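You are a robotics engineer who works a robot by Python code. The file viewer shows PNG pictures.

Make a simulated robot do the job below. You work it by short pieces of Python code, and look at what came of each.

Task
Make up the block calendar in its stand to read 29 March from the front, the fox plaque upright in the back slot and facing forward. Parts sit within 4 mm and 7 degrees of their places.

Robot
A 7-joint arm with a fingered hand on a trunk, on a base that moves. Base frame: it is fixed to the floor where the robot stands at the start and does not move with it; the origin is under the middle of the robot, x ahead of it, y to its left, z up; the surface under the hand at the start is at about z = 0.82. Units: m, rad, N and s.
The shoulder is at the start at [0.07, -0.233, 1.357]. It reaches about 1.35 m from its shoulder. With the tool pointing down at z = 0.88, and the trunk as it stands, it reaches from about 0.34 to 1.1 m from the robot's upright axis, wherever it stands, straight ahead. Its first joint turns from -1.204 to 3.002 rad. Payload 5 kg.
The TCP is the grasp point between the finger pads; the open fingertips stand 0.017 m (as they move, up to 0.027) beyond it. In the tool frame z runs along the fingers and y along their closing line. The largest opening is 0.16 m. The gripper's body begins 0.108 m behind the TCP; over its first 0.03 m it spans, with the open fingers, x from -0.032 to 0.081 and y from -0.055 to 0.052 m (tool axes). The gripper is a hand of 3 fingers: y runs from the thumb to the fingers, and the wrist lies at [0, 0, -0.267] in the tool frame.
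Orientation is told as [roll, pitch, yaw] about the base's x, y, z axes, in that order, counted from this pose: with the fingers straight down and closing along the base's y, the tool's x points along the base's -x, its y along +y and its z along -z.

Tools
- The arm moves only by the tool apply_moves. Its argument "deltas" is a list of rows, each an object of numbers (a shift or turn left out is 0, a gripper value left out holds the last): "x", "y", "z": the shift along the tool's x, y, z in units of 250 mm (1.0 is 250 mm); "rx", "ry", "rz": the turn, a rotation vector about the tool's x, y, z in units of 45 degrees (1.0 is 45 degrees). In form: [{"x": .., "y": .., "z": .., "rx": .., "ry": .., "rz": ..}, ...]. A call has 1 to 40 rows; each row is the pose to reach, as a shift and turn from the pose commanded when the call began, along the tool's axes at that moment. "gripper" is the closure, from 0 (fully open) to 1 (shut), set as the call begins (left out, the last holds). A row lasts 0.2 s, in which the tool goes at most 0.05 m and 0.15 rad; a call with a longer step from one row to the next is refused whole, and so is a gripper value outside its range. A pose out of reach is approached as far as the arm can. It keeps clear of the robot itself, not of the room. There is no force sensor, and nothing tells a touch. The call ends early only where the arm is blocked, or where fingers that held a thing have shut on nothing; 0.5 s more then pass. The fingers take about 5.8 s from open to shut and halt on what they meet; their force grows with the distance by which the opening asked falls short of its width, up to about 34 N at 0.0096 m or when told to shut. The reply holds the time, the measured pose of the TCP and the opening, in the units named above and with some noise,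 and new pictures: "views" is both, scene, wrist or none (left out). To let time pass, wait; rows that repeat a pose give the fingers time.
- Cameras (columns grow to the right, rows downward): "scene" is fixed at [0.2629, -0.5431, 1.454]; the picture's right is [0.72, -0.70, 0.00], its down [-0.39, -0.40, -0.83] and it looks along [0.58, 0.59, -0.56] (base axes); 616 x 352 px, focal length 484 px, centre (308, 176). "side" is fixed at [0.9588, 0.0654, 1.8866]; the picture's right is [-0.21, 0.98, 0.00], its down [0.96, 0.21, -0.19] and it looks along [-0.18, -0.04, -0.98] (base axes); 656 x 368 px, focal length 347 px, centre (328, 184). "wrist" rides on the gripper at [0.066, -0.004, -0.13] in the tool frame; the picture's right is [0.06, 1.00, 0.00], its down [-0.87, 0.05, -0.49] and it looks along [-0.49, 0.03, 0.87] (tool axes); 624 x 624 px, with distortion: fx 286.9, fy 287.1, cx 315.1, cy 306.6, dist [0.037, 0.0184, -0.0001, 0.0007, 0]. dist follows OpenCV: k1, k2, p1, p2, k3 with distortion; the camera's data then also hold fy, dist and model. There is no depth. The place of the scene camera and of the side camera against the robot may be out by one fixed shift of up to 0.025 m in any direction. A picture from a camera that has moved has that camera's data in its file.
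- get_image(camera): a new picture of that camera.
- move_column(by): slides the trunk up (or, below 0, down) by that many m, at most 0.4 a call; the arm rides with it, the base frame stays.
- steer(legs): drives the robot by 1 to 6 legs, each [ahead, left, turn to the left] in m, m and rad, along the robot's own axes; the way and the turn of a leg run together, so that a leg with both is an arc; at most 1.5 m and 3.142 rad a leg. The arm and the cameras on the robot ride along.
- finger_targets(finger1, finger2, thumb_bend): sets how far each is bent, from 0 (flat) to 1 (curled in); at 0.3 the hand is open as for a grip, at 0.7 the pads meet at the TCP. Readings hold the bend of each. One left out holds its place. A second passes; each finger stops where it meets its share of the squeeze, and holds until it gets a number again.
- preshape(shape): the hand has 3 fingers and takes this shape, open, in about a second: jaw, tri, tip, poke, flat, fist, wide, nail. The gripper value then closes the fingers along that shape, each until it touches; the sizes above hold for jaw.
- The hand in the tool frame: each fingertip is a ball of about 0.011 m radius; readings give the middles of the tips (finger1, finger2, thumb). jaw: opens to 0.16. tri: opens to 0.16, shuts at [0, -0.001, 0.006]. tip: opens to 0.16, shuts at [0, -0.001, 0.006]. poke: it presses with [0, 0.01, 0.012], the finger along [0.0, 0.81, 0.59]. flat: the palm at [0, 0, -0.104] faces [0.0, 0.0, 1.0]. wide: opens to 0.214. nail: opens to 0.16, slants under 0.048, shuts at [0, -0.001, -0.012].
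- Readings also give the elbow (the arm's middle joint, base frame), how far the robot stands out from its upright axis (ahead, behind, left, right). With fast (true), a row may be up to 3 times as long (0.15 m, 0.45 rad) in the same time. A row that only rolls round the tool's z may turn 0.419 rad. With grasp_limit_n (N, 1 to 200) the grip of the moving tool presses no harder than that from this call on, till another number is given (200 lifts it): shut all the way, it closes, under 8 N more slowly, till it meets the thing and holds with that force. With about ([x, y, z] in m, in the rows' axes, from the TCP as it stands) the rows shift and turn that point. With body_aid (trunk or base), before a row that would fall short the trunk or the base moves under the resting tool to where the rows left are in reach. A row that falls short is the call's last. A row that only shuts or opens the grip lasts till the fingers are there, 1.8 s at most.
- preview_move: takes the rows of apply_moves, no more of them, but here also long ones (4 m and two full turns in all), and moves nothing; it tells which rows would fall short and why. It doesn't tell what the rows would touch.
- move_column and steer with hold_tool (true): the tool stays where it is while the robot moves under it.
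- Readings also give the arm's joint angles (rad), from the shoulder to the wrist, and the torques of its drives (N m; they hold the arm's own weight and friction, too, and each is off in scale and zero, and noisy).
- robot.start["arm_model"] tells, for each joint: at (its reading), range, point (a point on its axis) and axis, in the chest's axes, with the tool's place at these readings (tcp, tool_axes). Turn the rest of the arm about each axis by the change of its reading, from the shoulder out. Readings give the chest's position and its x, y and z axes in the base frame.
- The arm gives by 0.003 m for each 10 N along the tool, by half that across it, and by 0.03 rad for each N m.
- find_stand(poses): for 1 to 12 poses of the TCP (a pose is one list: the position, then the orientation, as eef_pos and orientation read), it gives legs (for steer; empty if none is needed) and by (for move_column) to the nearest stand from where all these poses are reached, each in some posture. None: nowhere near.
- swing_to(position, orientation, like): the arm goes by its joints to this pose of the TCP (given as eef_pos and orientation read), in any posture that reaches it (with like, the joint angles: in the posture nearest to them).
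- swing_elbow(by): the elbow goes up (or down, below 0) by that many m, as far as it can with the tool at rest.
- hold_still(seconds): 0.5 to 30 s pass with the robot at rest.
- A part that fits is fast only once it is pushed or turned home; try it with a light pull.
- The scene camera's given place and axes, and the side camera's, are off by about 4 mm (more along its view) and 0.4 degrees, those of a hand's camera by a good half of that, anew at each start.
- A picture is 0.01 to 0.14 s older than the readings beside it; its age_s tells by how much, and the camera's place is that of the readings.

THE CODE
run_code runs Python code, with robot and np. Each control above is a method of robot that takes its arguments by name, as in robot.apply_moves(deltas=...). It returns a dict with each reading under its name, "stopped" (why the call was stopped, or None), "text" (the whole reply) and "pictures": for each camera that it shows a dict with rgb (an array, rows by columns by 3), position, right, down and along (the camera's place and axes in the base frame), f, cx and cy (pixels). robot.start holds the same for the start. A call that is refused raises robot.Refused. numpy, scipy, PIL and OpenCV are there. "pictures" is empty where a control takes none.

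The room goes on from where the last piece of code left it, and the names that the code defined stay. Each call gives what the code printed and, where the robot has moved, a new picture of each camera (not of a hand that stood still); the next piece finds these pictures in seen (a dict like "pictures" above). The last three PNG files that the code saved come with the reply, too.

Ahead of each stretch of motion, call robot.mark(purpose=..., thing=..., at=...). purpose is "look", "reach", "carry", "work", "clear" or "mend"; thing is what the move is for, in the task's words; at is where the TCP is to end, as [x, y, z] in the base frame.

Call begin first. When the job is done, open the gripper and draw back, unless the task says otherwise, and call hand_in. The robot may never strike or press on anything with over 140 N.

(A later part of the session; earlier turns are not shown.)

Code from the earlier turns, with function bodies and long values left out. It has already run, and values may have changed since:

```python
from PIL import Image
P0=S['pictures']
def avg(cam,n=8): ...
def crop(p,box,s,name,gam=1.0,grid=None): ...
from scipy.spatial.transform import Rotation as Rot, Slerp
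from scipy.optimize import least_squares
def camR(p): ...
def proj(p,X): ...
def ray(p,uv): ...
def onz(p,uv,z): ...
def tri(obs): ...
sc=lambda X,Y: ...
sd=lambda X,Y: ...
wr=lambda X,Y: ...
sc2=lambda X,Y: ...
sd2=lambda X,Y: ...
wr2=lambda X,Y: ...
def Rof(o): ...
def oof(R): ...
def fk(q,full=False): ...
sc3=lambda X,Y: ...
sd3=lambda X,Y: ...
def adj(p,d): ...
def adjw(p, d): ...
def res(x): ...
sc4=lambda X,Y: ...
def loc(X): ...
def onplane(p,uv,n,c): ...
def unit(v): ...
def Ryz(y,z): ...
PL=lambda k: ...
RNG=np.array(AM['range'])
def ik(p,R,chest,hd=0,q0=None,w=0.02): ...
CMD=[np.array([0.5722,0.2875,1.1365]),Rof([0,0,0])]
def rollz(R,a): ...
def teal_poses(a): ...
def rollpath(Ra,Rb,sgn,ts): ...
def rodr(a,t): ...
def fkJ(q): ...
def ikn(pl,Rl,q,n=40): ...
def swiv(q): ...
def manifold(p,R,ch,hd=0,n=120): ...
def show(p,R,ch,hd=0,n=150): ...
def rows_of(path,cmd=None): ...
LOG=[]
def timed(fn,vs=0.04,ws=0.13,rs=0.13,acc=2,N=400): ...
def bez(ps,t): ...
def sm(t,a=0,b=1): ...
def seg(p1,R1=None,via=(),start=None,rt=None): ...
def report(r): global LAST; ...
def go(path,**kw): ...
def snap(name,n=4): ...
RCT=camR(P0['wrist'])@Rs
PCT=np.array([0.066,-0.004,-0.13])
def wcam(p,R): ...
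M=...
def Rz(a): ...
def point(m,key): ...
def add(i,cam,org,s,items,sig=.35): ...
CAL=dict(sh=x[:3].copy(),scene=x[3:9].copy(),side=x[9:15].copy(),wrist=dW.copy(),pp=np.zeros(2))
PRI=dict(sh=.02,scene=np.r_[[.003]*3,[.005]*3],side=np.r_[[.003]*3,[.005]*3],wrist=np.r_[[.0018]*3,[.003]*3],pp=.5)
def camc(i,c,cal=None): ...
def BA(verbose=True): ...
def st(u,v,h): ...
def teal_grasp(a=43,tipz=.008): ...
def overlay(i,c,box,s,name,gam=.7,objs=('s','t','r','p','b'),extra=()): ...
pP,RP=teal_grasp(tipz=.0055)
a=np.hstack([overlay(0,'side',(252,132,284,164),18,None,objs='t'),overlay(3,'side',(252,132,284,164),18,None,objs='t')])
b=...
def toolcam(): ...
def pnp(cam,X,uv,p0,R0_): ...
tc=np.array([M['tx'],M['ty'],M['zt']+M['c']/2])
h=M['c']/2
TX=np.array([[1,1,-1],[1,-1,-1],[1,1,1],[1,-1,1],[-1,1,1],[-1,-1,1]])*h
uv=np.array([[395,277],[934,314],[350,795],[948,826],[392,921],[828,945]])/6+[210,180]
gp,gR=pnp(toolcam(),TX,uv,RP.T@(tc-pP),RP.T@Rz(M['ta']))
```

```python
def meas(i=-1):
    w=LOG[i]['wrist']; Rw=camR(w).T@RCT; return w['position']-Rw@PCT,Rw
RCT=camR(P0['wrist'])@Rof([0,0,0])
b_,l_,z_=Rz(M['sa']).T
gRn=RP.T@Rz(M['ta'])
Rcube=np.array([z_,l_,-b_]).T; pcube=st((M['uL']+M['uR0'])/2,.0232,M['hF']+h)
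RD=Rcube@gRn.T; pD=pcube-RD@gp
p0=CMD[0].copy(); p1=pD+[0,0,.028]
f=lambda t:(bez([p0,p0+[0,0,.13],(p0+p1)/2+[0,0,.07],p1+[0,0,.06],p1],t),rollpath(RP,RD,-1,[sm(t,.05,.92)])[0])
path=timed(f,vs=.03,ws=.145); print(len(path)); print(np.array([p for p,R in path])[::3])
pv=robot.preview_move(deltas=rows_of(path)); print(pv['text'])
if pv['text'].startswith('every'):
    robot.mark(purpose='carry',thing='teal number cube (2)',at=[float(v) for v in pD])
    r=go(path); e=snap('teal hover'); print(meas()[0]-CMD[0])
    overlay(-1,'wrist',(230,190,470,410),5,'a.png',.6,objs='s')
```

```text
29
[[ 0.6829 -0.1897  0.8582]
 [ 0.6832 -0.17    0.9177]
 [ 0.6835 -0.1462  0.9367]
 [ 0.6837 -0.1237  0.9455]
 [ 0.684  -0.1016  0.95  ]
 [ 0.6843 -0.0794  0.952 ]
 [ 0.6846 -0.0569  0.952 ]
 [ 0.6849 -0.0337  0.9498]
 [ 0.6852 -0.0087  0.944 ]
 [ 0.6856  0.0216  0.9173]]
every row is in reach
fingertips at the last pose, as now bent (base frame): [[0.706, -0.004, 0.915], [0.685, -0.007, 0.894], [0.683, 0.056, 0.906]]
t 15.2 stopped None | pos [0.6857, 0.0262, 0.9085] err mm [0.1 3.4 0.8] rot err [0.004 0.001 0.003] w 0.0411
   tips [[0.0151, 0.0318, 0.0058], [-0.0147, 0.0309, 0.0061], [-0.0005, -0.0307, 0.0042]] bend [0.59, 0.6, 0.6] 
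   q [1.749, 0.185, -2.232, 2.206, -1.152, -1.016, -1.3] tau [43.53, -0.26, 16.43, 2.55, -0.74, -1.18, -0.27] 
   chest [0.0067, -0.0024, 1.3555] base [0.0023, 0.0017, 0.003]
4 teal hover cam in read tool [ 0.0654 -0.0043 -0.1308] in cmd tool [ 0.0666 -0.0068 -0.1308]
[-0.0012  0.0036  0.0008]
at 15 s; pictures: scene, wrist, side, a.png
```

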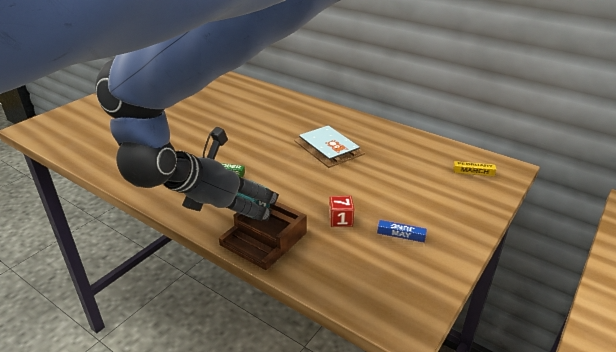

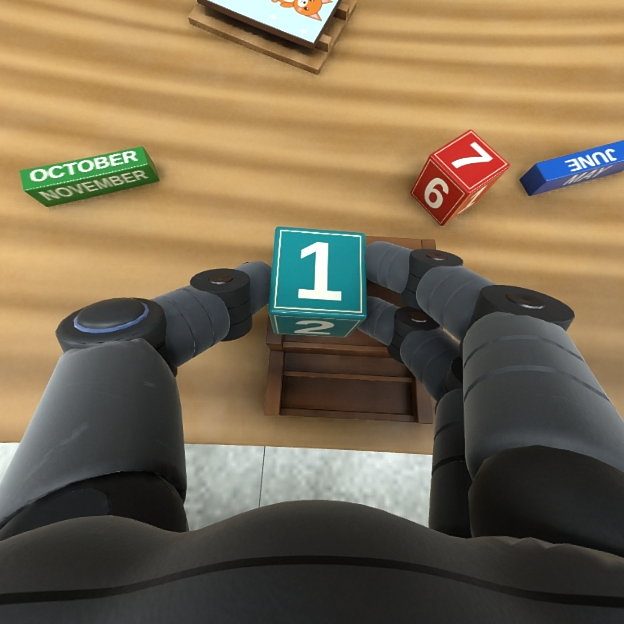

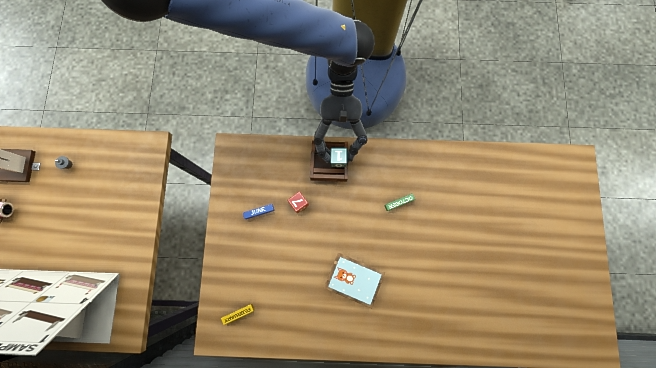

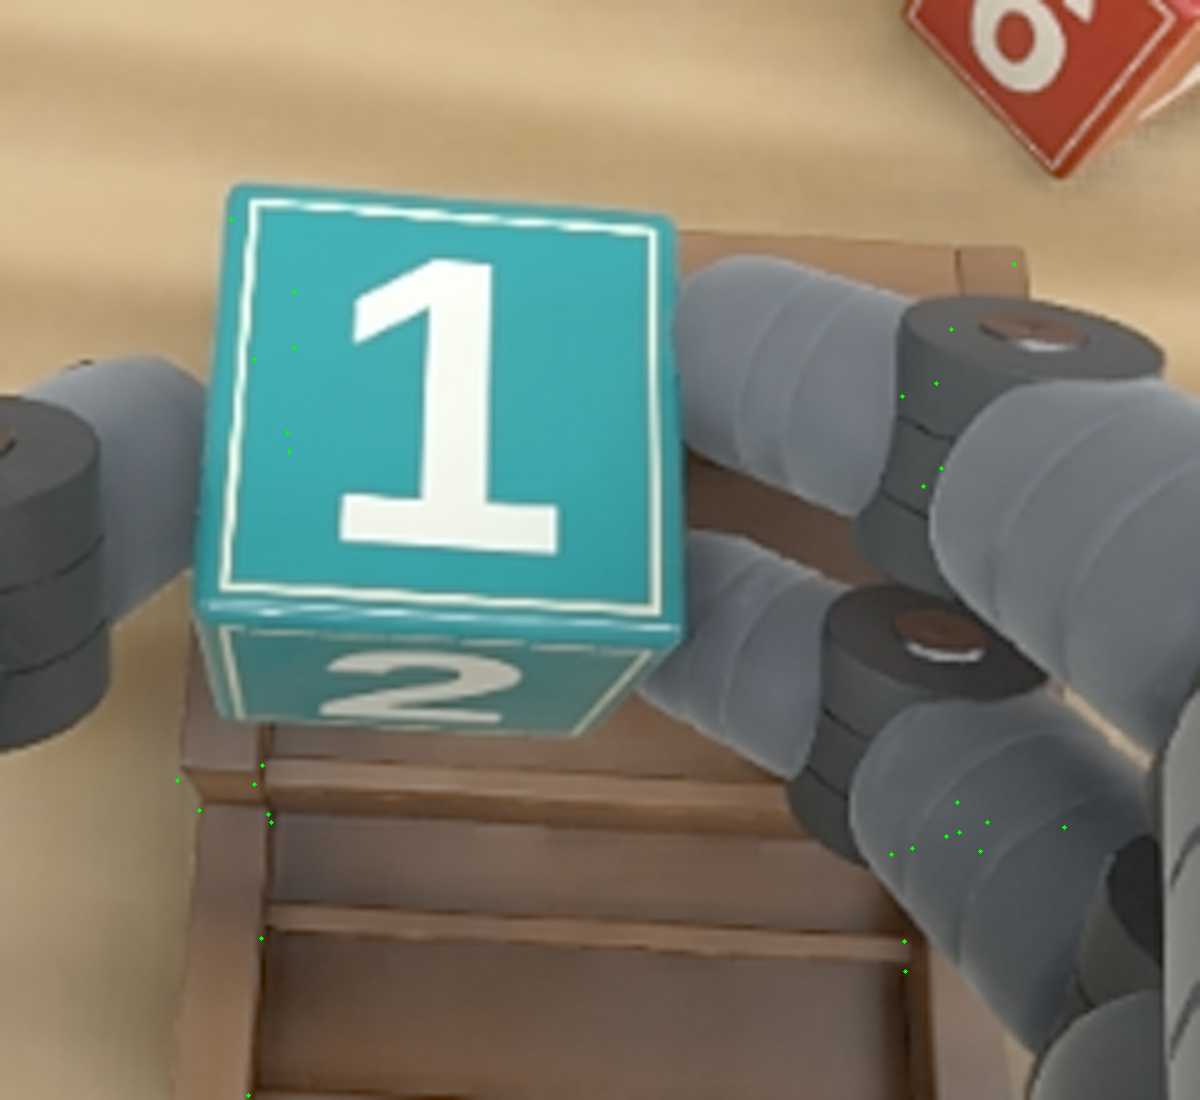

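```python
overlay(-1,'wrist',(255,325,445,430),7,'a.png',.55,objs='s')
overlay(-1,'wrist',(400,120,520,260),8,'b.png',.7,objs='sr')
overlay(-1,'wrist',(180,0,370,80),7,'c.png',.7,objs='p')
```

```text
at 15 s; pictures: a.png, b.png, c.png
```

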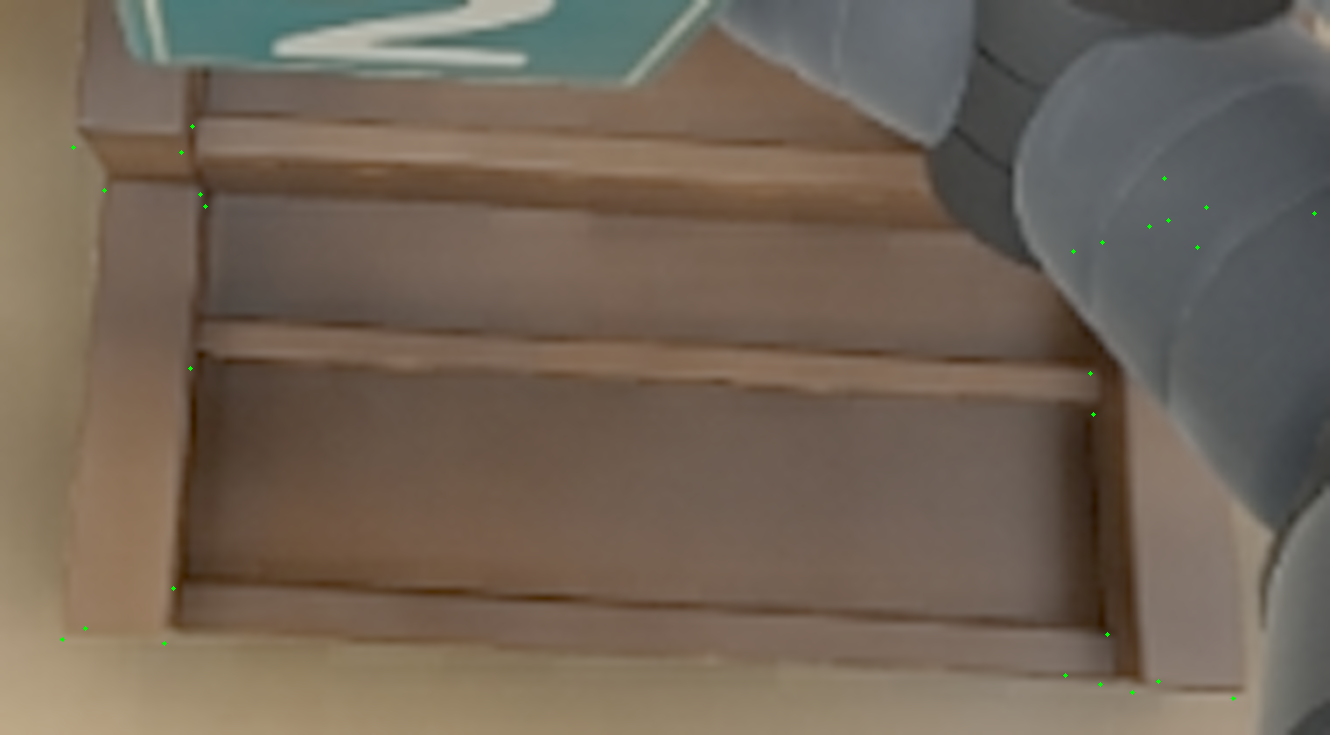

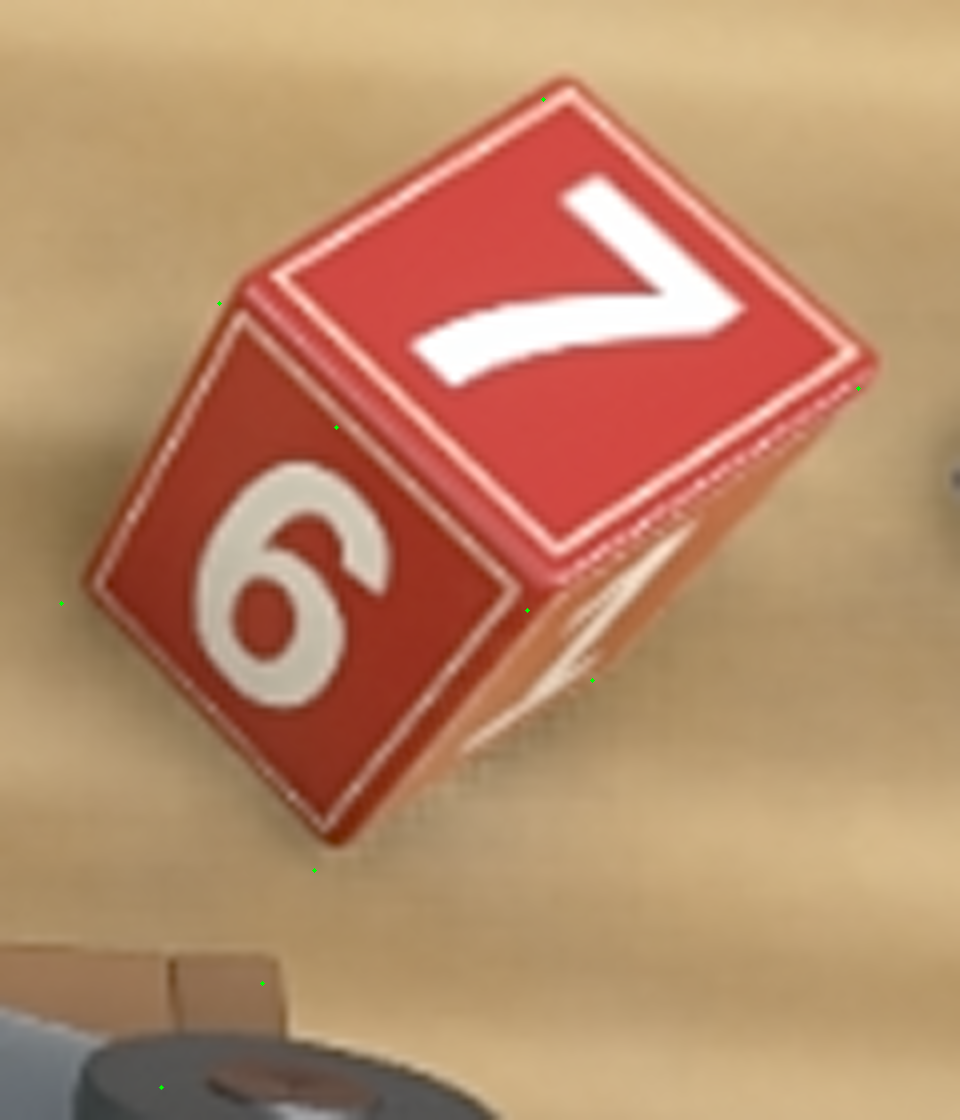

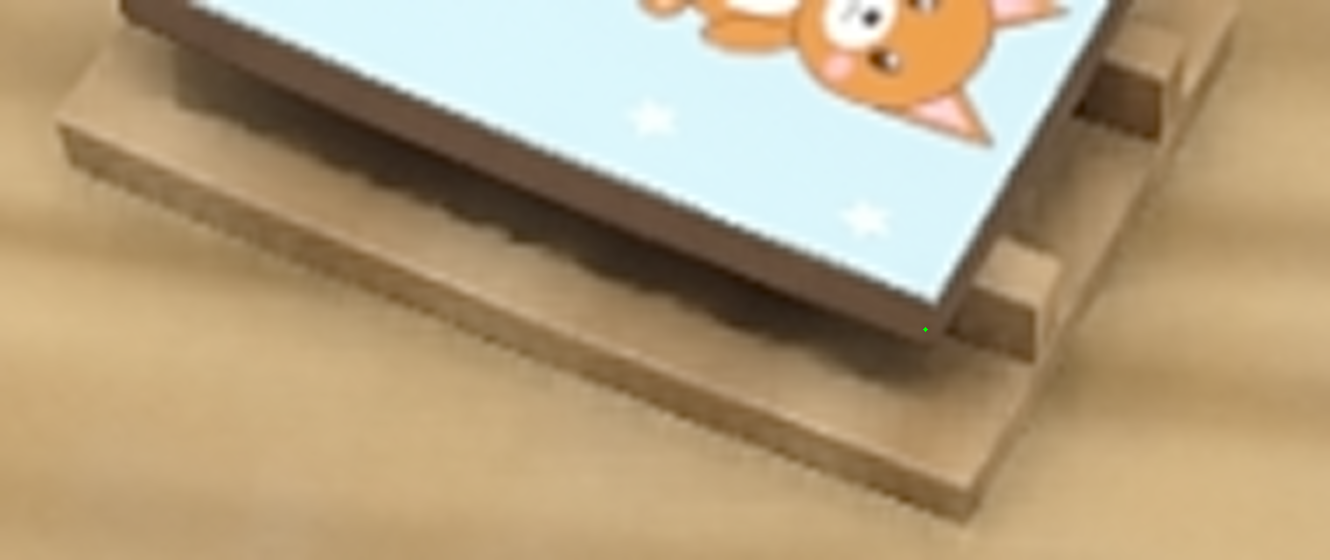

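```python
add(4,'wrist',(255,325),7,{'s 0 wo h1':(62,630),'s 0 wi h1':(168,634),'s 0 -wi h1':(1143,686),'s 0 -wo h1':(1248,692),'s uS wo h2':(77,130),'s uS wi h2':(187,136),'s uS wo h1':(106,178),'s uS wi h1':(203,182),'s uL wi hL':(198,115),'s ur1 wi hl':(201,319),'s ur0 wi hl':(197,355),'s ul wi hl':(180,580),'s ul -wi hl':(1113,629),'s ur0 -wi hl':(1100,403),'s ur1 -wi hl':(1097,364)},.4)
add(4,'wrist',(400,120),8,{'s uB -wo h2':(279,955),'s uB -wi h2':(171,952),'r 1 -1 1':(243,281),'r -1 -1 1':(567,72),'r -1 1 1':(886,358),'r 1 1 1':(550,588),'r 1 -1 0':(78,585),'r 1 1 0':(336,853)},.4)
add(4,'wrist',(180,0),7,{'p 1 -1':(937,305)},.4)
BA()
def stloc(X): return Rz(M['sa']).T@(X-st(0,0,0))
uv=np.array([[230,180],[679,214],[193,611],[690,638],[224,721],[590,739]])/5+[230,190]
cp,cR=pnp(camc(4,'wrist'),TX,uv,pcube+[0,0,.028],Rcube); print('cube in stand',stloc(cp)*1000,'target',(M['uL']+M['uR0'])/2*1000,23.2,(M['hF']+h)*1000)
gp,gR=pnp(toolcam(),TX,uv,gp,gRn); print(gp)
X8=np.array([[a,b,c] for a in(-1,1) for b in(-1,1) for c in(-1,1)])*h
a=overlay(4,'side',(304,136,360,186),16,None,objs='s',extra=cp+X8@cR.T); Image.fromarray(a).save('a.png')
```

```text
cost 113.63883007905375 437
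zt 820.8(1.0), sx 627.2(0.6), sy -13.0(0.3), sa 10.3(0.1), wo 56.3(0.1), wi 46.5(0.1), h1 18.5(0.2), h2 44.4(0.2), uS 42.7(0.1), uB 123.6(0.3), uW 112.4(0.4), uR0 93.7(0.4), uR1 106.9(0.6), hR 38.2(0.5), hF 31.1(0.3), uL 46.5(0.3), hL 35.5(0.3), ul 4.7(0.2), hl 12.6(0.3), ur0 26.0(0.2), ur1 29.9(0.2), hf 10.0(0.3), c 43.7(0.1), tx 691.3(0.9), ty -193.1(0.5), ta 159.7(0.2), rx 835.8(1.0), ry -64.7(0.4), ra 139.0(0.3), px 1020.8(1.3), py 145.3(0.7), pa -100.3(0.2), pH 129.9(0.5), pW 91.5(0.6), ph 19.5(0.5), bx 1181.9(1.8), by -161.0(0.8), ba 37.1(0.4), bL 92.5(0.6), bw 20.1(0.5)
sh [ -1.1 -11.2 -14. ]; scene [ 0.3  0.8  0.8 -4.6 -3.6 -2.4]; side [-0.3 -1.  -1.1 -1.7  1.8  1. ]; wrist [ 0.5  1.5 -0.  -0.7 -1.7 -2.5]; pp [ 0.1 -0.2]; v0 [ 0.4 -0.1 -0.3  0.   0.5  0.2]; v1 [-0.7 -0.   0.2  0.4 -0.5  0.3]; v2 [ 0.3  0.3 -0.5 -0.4  0.1 -0.2]; v4 [ 0.1 -0.1  0.6 -0.1 -0.3 -0.6]; 
  out (1, 'wrist', ('r', -1.0, 1.0, 1.0)) [-0.1  1.1]
pnp rms 0.36 d mm [-1.9  3.6 -0.3] deg [2.3 1.2 0.7]
cube in stand [68.6307 27.471  79.5534] target 70.11065385534849 23.2 52.994333849084406
pnp rms 0.36 d mm [-1.  -0.1 -0.3] deg [ 2.  -0.6  1.2]
[-0.002  0.001  0.009]
at 15 s; pictures: a.png
```

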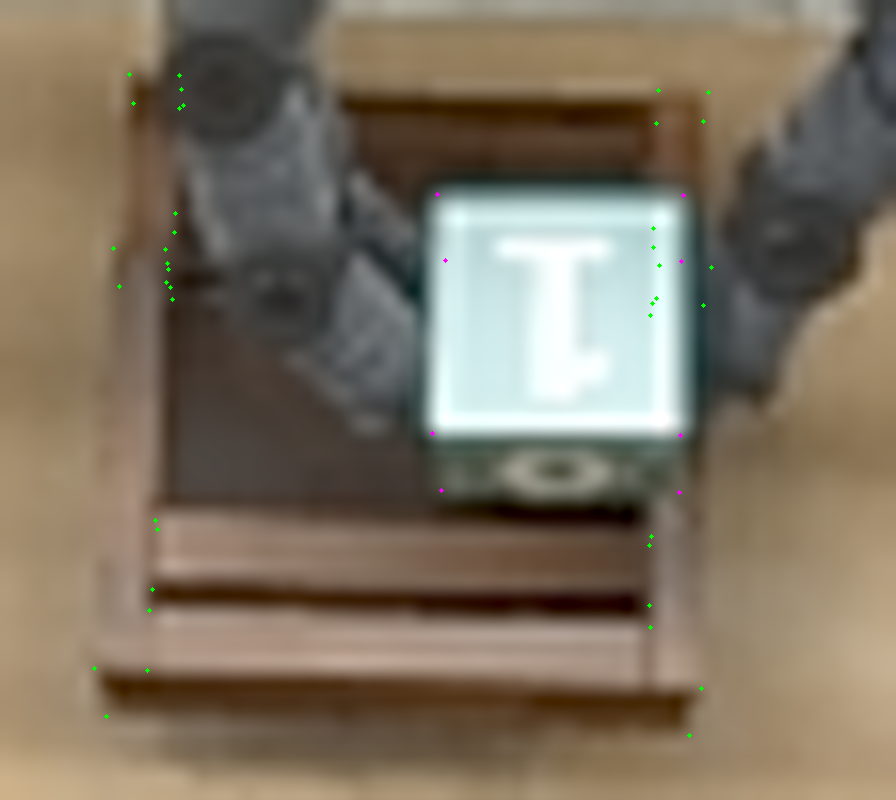

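```python
b_,l_,z_=Rz(M['sa']).T
dR=Rot.from_rotvec(np.radians([-1.4,-.6,-.9])).as_matrix()
tgt=st(.0702,.0230,.0625)
R1=dR@CMD[1]; p1=tgt+dR@(CMD[0]-cp)
path=timed(seg(p1,R1,via=[np.r_[p1[:2],CMD[0][2]-.004],np.r_[p1[:2],CMD[0][2]-.008]],rt=(0,.7)),vs=.007,acc=1); print(len(path))
r=go(path); e=snap('teal low'); print(meas()[0]-CMD[0])
def held(i,i0,cp,cR):
    p0,Ra=meas(i0); p,R=meas(i); return p+R@Ra.T@(cp-p0),R@Ra.T@cR
cp5,cR5=held(-1,4,cp,cR); print(stloc(cp5)*1000)
overlay(-1,'wrist',(240,210,470,450),5,'a.png',.55,objs='s',extra=cp5+X8@cR5.T)
overlay(-1,'side',(304,136,360,186),16,'b.png',objs='s',extra=cp5+X8@cR5.T)
```

```text
4
t 16.3 stopped None | pos [0.688, 0.0214, 0.8918] err mm [0.2 2.4 1.1] rot err [-0.002 -0.001  0.002] w 0.0411
   tips [[0.0151, 0.0318, 0.0058], [-0.0147, 0.0309, 0.0061], [-0.0005, -0.0307, 0.0042]] bend [0.6, 0.6, 0.6] 
   q [1.724, 0.159, -2.251, 2.178, -1.194, -1.03, -1.264] tau [43.18, -0.89, 15.55, 2.63, -0.66, -1.03, -0.3] 
   chest [0.0066, -0.0026, 1.3555] base [0.0023, 0.0017, 0.003]
5 teal low cam in read tool [ 0.0653 -0.0033 -0.1277] in cmd tool [ 0.0665 -0.0058 -0.1282]
[ 0.001   0.0019 -0.0011]
[71.9788 20.8961 60.6796]
at 16 s; pictures: scene, wrist, side, a.png, b.png
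```

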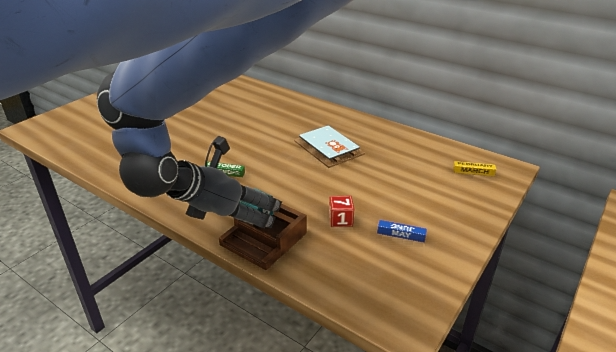

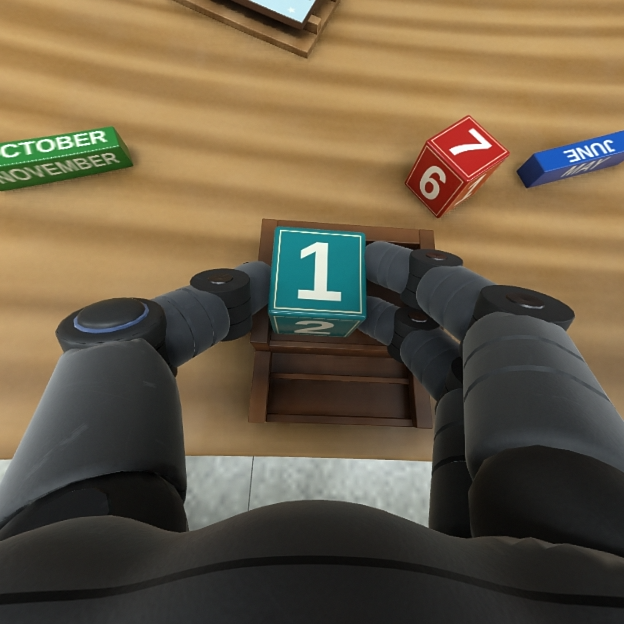

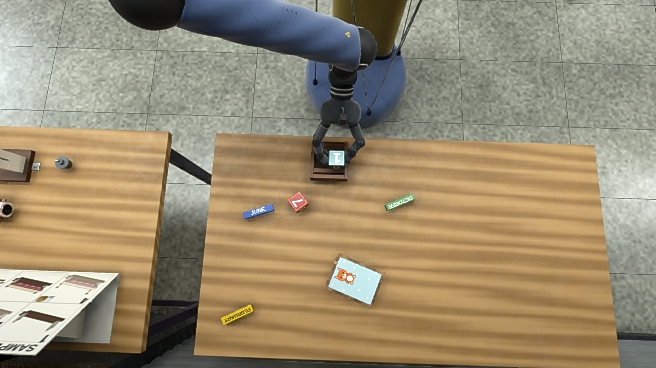

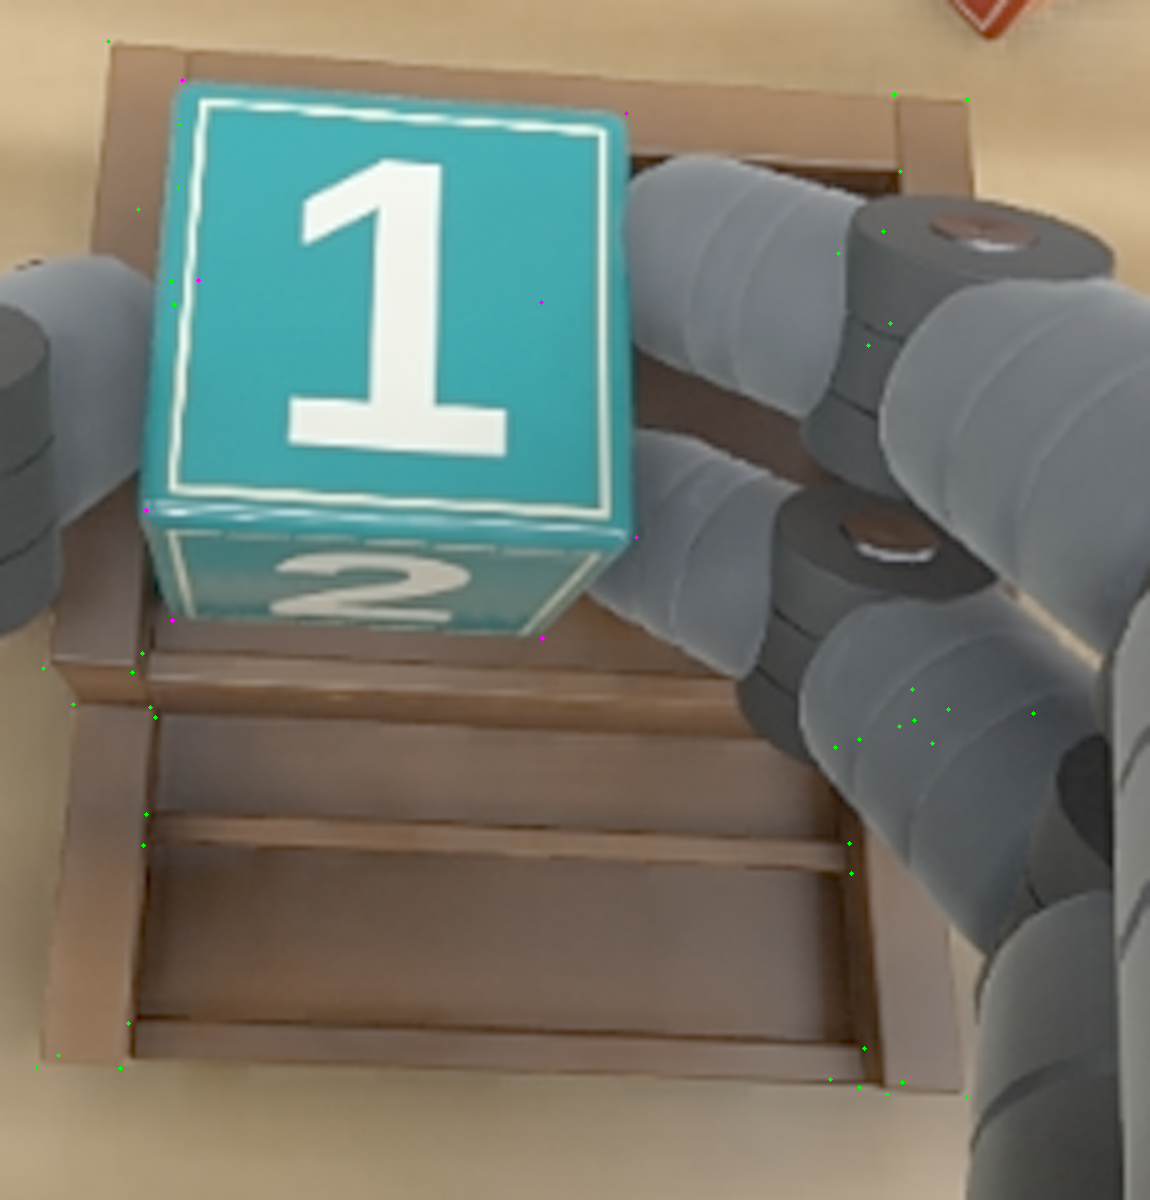

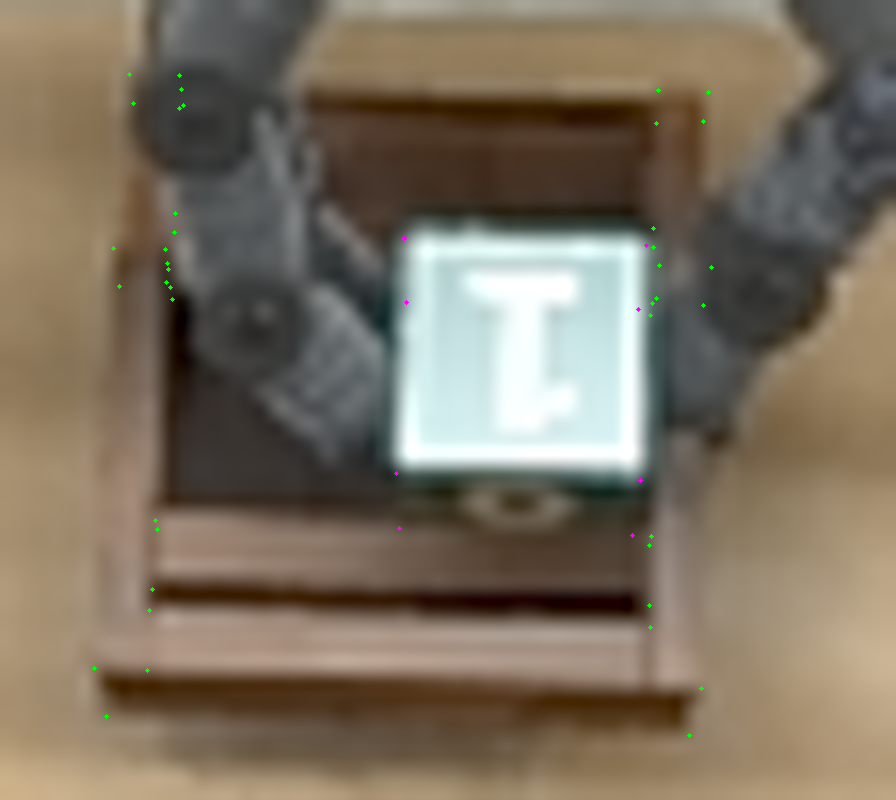

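```python
for i in range(80): PRI['v%d'%i]=np.r_[[.0009]*3,[.0012]*3]
add(5,'wrist',(240,210),5,{'s uB wo h2':(111,44),'s uB wi h2':(187,50),'s uB -wi h2':(894,97),'s uB -wo h2':(969,101),'s uW -wi h2':(899,172),'s uS wo h2':(49,662),'s uS wi h2':(137,667),'s uS wo h1':(77,700),'s 0 wo h1':(42,1058),'s 0 wi h1':(127,1061),'s 0 -wi h1':(885,1090),'s 0 -wo h1':(963,1093),'s ul wi hl':(137,1018),'s ul -wi hl':(861,1044),'s ur0 wi hl':(149,842),'s ur1 wi hl':(152,812),'s ur0 -wi hl':(849,870),'s ur1 -wi hl':(847,841),'s uL wi hL':(148,651)},.45)
BA()
cp,cR=pnp(camc(5,'wrist'),TX,uv,st(.0701,.0232,.053),np.array([z_,l_,-b_]).T); print('cube in stand',stloc(cp)*1000)
print(np.array([stloc(X) for X in cp+X8@cR.T])*1000)
```

```text
cost 118.6548273426572 481
zt 820.6(1.1), sx 627.2(0.7), sy -13.0(0.5), sa 10.3(0.1), wo 56.3(0.2), wi 46.5(0.1), h1 18.5(0.2), h2 44.5(0.2), uS 42.8(0.1), uB 123.6(0.3), uW 112.4(0.4), uR0 93.7(0.4), uR1 106.9(0.6), hR 38.3(0.5), hF 31.2(0.3), uL 46.5(0.2), hL 35.6(0.3), ul 4.7(0.1), hl 12.6(0.3), ur0 26.0(0.2), ur1 29.8(0.2), hf 10.1(0.3), c 43.7(0.1), tx 691.2(1.0), ty -193.3(0.7), ta 159.7(0.2), rx 835.8(1.1), ry -64.9(0.5), ra 139.0(0.3), px 1021.0(1.5), py 145.3(0.7), pa -100.3(0.2), pH 130.0(0.5), pW 91.6(0.6), ph 19.5(0.5), bx 1182.0(2.0), by -161.3(1.0), ba 37.1(0.4), bL 92.5(0.7), bw 20.0(0.5)
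sh [ -1.4 -11.5 -13.8]; scene [ 0.1  0.8  0.6 -4.5 -3.5 -2.7]; side [-0.1 -1.  -0.9 -1.5  1.6  0.8]; wrist [ 0.5  1.5 -0.4 -0.9 -2.1 -2.3]; pp [ 0.1 -0.1]; v0 [ 0.7 -0.1 -0.3 -0.   0.6  0.3]; v1 [-0.9 -0.1  0.5  0.4 -0.2  0.7]; v2 [ 0.2  0.2 -0.5 -0.3 -0.1 -0.5]; v4 [ 0.2  0.1  1.1  0.  -0.2 -0.4]; v5 [-0.1  0.3 -0.9 -0.2 -0.4 -0.5]; 
  out (1, 'wrist', ('r', -1.0, 1.0, 1.0)) [-0.1  1.1]
pnp rms 0.36 d mm [ 1.3 -1.7  9.6] deg [ 0.5  0.6 -0. ]
cube in stand [71.1183 21.324  62.5778]
[[92.8275 -0.3013 40.2723]
 [49.0648 -0.3199 40.631 ]
 [92.8129 43.4601 40.7646]
 [49.0502 43.4415 41.1233]
 [93.1863 -0.7935 84.0322]
 [49.4237 -0.8121 84.3909]
 [93.1717 42.9679 84.5245]
 [49.4091 42.9493 84.8832]]
at 16 s; pictures: none, as the robot has not moved
```

```python
p1=CMD[0]+Rz(M['sa'])@[-.0010,.0016,-.0093]
r=go(timed(seg(p1,via=[np.r_[p1[:2],CMD[0][2]-.001]]),vs=.005,acc=1))
robot.mark(purpose='clear',thing='teal number cube (2)',at=[float(v) for v in CMD[0]+[0,0,.1]])
r=go([tuple(CMD)],gripper=0.63)
e=snap('teal released')
overlay(-1,'wrist',(240,210,470,450),5,'a.png',.55,objs='s')
def cubeR(n_ang,tilt):  # fingers on the face with normal n; tilt>0: hand on the camera side (camera low)
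    y=np.array([np.cos(n_ang),np.sin(n_ang),0]); xv=np.cross(y,-z_); return Ryz(y,-np.cos(tilt)*z_-np.sin(tilt)*xv)
rc=np.array([M['rx'],M['ry'],M['zt']+h])
for ch in ([0.005,0,1.355],[0.16,0,1.355]):
    for nm,p,R in (('pick',rc,cubeR(M['ra'],-.785)),('down',rc,cubeR(M['ra'],.785)),('final',st(.07,-.023,.06),cubeR(M['sa']+np.pi,.785))):
        print(ch,nm,R[:,2]); 
        last=-99
        for s,q in manifold(p,R,np.array(ch),0,200):
            if s>70 and s-last>12: last=s; print('   %4.0f'%s,q.round(2),'margin %.2f'%np.minimum(q-RNG[:,0],RNG[:,1]-q).min())
```

```text
t 17.2 stopped None | pos [0.6865, 0.0222, 0.8851] err mm [-0.   1.8  3.7] rot err [ 0.001 -0.003  0.004] w 0.0415
   tips [[0.0151, 0.0318, 0.0058], [-0.0147, 0.0309, 0.0061], [-0.0005, -0.0307, 0.0042]] bend [0.6, 0.6, 0.6] 
   q [1.712, 0.155, -2.257, 2.171, -1.19, -1.044, -1.264] tau [38.22, -0.51, 12.05, 2.65, -0.41, 0.68, -0.34] 
   chest [0.005, -0.0025, 1.3556] base [0.0023, 0.0017, 0.003]
t 18.3 stopped None | pos [0.6863, 0.0216, 0.8831] err mm [-0.2  1.2  1.7] rot err [-0.     0.003  0.004] w 0.0596
   tips [[0.0157, 0.04, 0.0064], [-0.015, 0.0402, 0.006], [-0.0003, -0.0404, 0.0042]] bend [0.56, 0.55, 0.55] 
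   q [1.709, 0.155, -2.257, 2.169, -1.185, -1.04, -1.271] tau [43.7, -0.05, 15.87, 2.87, -0.78, -1.04, -0.32] 
   chest [0.0057, -0.0038, 1.3566] base [0.0023, 0.0017, 0.003]
6 teal released cam in read tool [ 0.0635 -0.0046 -0.1285] in cmd tool [ 0.0651 -0.0056 -0.1295]
[0.005, 0, 1.355] pick [-0.4641 -0.5331 -0.7074]
[0.005, 0, 1.355] down [ 0.4641  0.5331 -0.7074]
     70 [ 0.81  0.75 -1.04  1.79 -0.78 -0.41 -0.35] margin 0.69
     82 [ 1.    0.8  -1.34  1.81 -0.63 -0.35 -0.25] margin 0.71
     96 [ 1.24  0.81 -1.69  1.82 -0.46 -0.3  -0.13] margin 0.70
    111 [ 1.49  0.75 -2.05  1.82 -0.26 -0.26 -0.  ] margin 0.52
    133 [ 1.75  0.57 -2.5   1.83  0.03 -0.24  0.2 ] margin 0.07
[0.005, 0, 1.355] final [-0.1266  0.6954 -0.7074]
     71 [ 0.95  0.72 -1.1   1.74 -1.17  0.16 -0.88] margin 0.29
     83 [ 1.14  0.77 -1.39  1.77 -0.97  0.25 -0.81] margin 0.50
     97 [ 1.35  0.77 -1.71  1.79 -0.74  0.33 -0.72] margin 0.73
    111 [ 1.57  0.73 -2.05  1.8  -0.48  0.39 -0.61] margin 0.52
    124 [ 1.73  0.64 -2.32  1.81 -0.24  0.42 -0.5 ] margin 0.25
    137 [ 1.85  0.53 -2.56  1.82  0.02  0.43 -0.38] margin 0.00
[0.16, 0, 1.355] pick [-0.4641 -0.5331 -0.7074]
    145 [ 1.69 -0.2  -2.54  1.24 -1.47  0.78  0.23] margin 0.00
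[0.16, 0, 1.355] down [ 0.4641  0.5331 -0.7074]
     74 [ 0.65  0.88 -1.03  2.12 -0.72 -0.57 -0.28] margin 0.39
     87 [ 0.92  0.94 -1.4   2.13 -0.54 -0.53 -0.2 ] margin 0.38
    100 [ 1.21  0.93 -1.78  2.13 -0.36 -0.51 -0.13] margin 0.38
    116 [ 1.52  0.84 -2.2   2.14 -0.14 -0.49 -0.03] margin 0.36
    130 [ 1.7   0.71 -2.48  2.14  0.04 -0.49  0.05] margin 0.08
[0.16, 0, 1.355] final [-0.1266  0.6954 -0.7074]
     79 [ 0.9   0.88 -1.2   2.11 -1.01  0.05 -0.71] margin 0.40
     91 [ 1.15  0.91 -1.55  2.12 -0.79  0.1  -0.66] margin 0.39
    108 [ 1.5   0.87 -2.02  2.13 -0.5   0.14 -0.59] margin 0.38
    125 [ 1.76  0.73 -2.41  2.14 -0.2   0.16 -0.51] margin 0.16
at 18 s; pictures: scene, wrist, side, a.png
```

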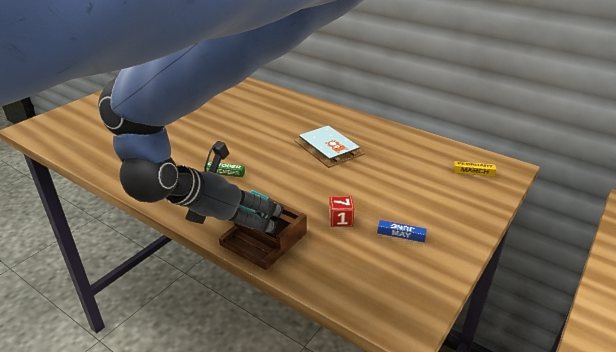

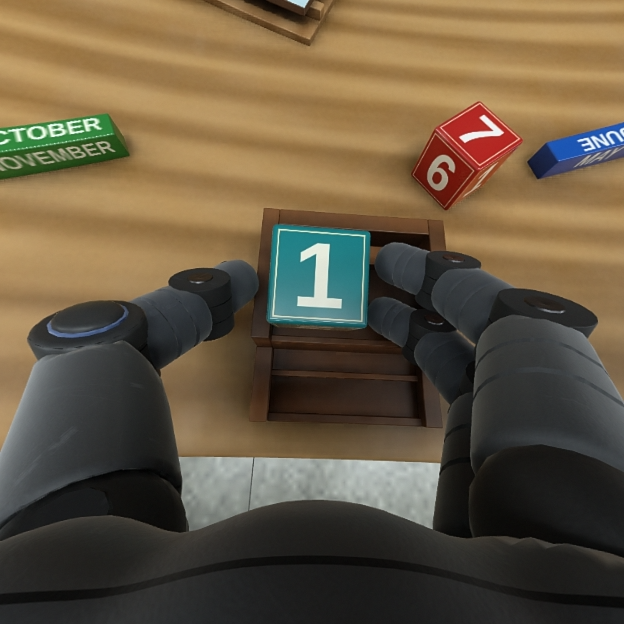

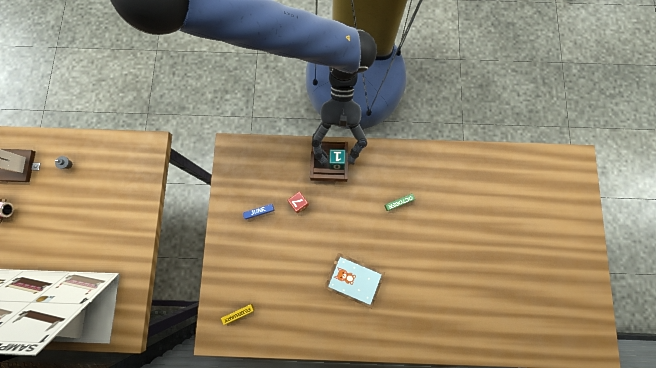

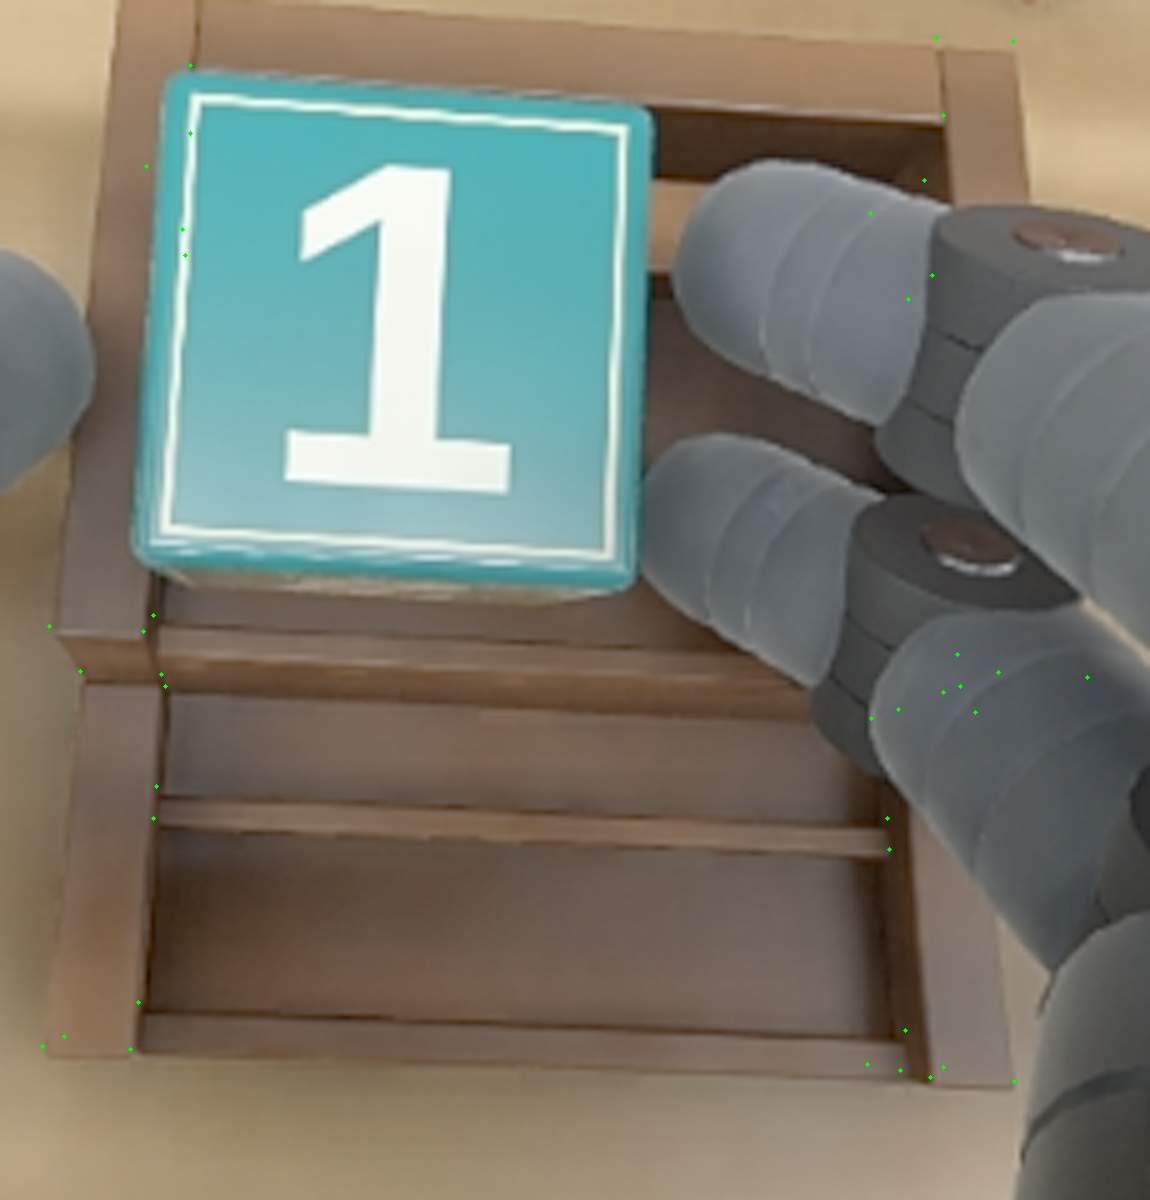

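```python
add(6,'wrist',(240,210),5,{'s uB -wi h2':(940,47),'s uB -wo h2':(1016,52),'s uW -wi h2':(944,125),'s uS wo h2':(55,634),'s uS wi h2':(147,640),'s uS wo h1':(85,681),'s uS wi h1':(163,685),'s 0 wo h1':(46,1055),'s 0 wi h1':(134,1058),'s 0 -wi h1':(932,1085),'s 0 -wo h1':(1015,1088),'s ul wi hl':(143,1012),'s ul -wi hl':(905,1040),'s ur0 wi hl':(158,827),'s ur1 wi hl':(161,796),'s ur0 -wi hl':(890,858),'s ur1 -wi hl':(888,827),'s uL wi hL':(158,625)},.45)
BA(False)
uv6=np.array([[168,66],[655,105],[130,558],[639,588]])/5+[240,210]
cp,cR=pnp(camc(6,'wrist'),np.r_[TX[:4],TX[4:]],np.r_[uv6,np.array([[186,587],[556,604]])/5+[240,210]],st(.0701,.0232,.053),np.array([z_,l_,-b_]).T); print('cube in stand',stloc(cp)*1000)
print(np.array([stloc(X) for X in cp+X8@cR.T])*1000)
cam=camc(6,'wrist')
for n,u_,hh in (('rail front top',(660,272),.0383),('rail foot',(660,297),.0312),('rail back top',(660,180),.0383),('wall front',(700,111),.0445)):
    print(n,stloc(onz(cam,np.array(u_)/5+[240,210],M['zt']+hh))*1000)
overlay(-1,'scene',(220,175,310,260),13,'a.png',.6,objs='s',extra=cp+X8@cR.T)
overlay(-1,'side',(304,136,360,186),16,'b.png',objs='s',extra=cp+X8@cR.T)
overlay(-1,'wrist',(255,200,455,360),6,'c.png',.55,objs='s',extra=cp+X8@cR.T)
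```

```text
pnp rms 0.41 d mm [-1.1 -0.8  6.7] deg [  0.2 -10.9  -0.8]
cube in stand [68.8549 22.6594 59.6886]
[[94.0868 -0.131  42.9427]
 [51.1039  0.3403 34.724 ]
 [94.8066 43.6092 41.6861]
 [51.8237 44.0804 33.4674]
 [85.8861  1.2383 85.9098]
 [42.9032  1.7096 77.6911]
 [86.6059 44.9785 84.6532]
 [43.623  45.4498 76.4345]]
rail front top [ 93.2145 -11.9386  38.3   ]
rail foot [ 93.2755 -13.8129  31.2   ]
rail back top [106.0262 -12.2557  38.3   ]
wall front [112.3132 -15.7617  44.5   ]
at 18 s; pictures: a.png, b.png, c.png
```

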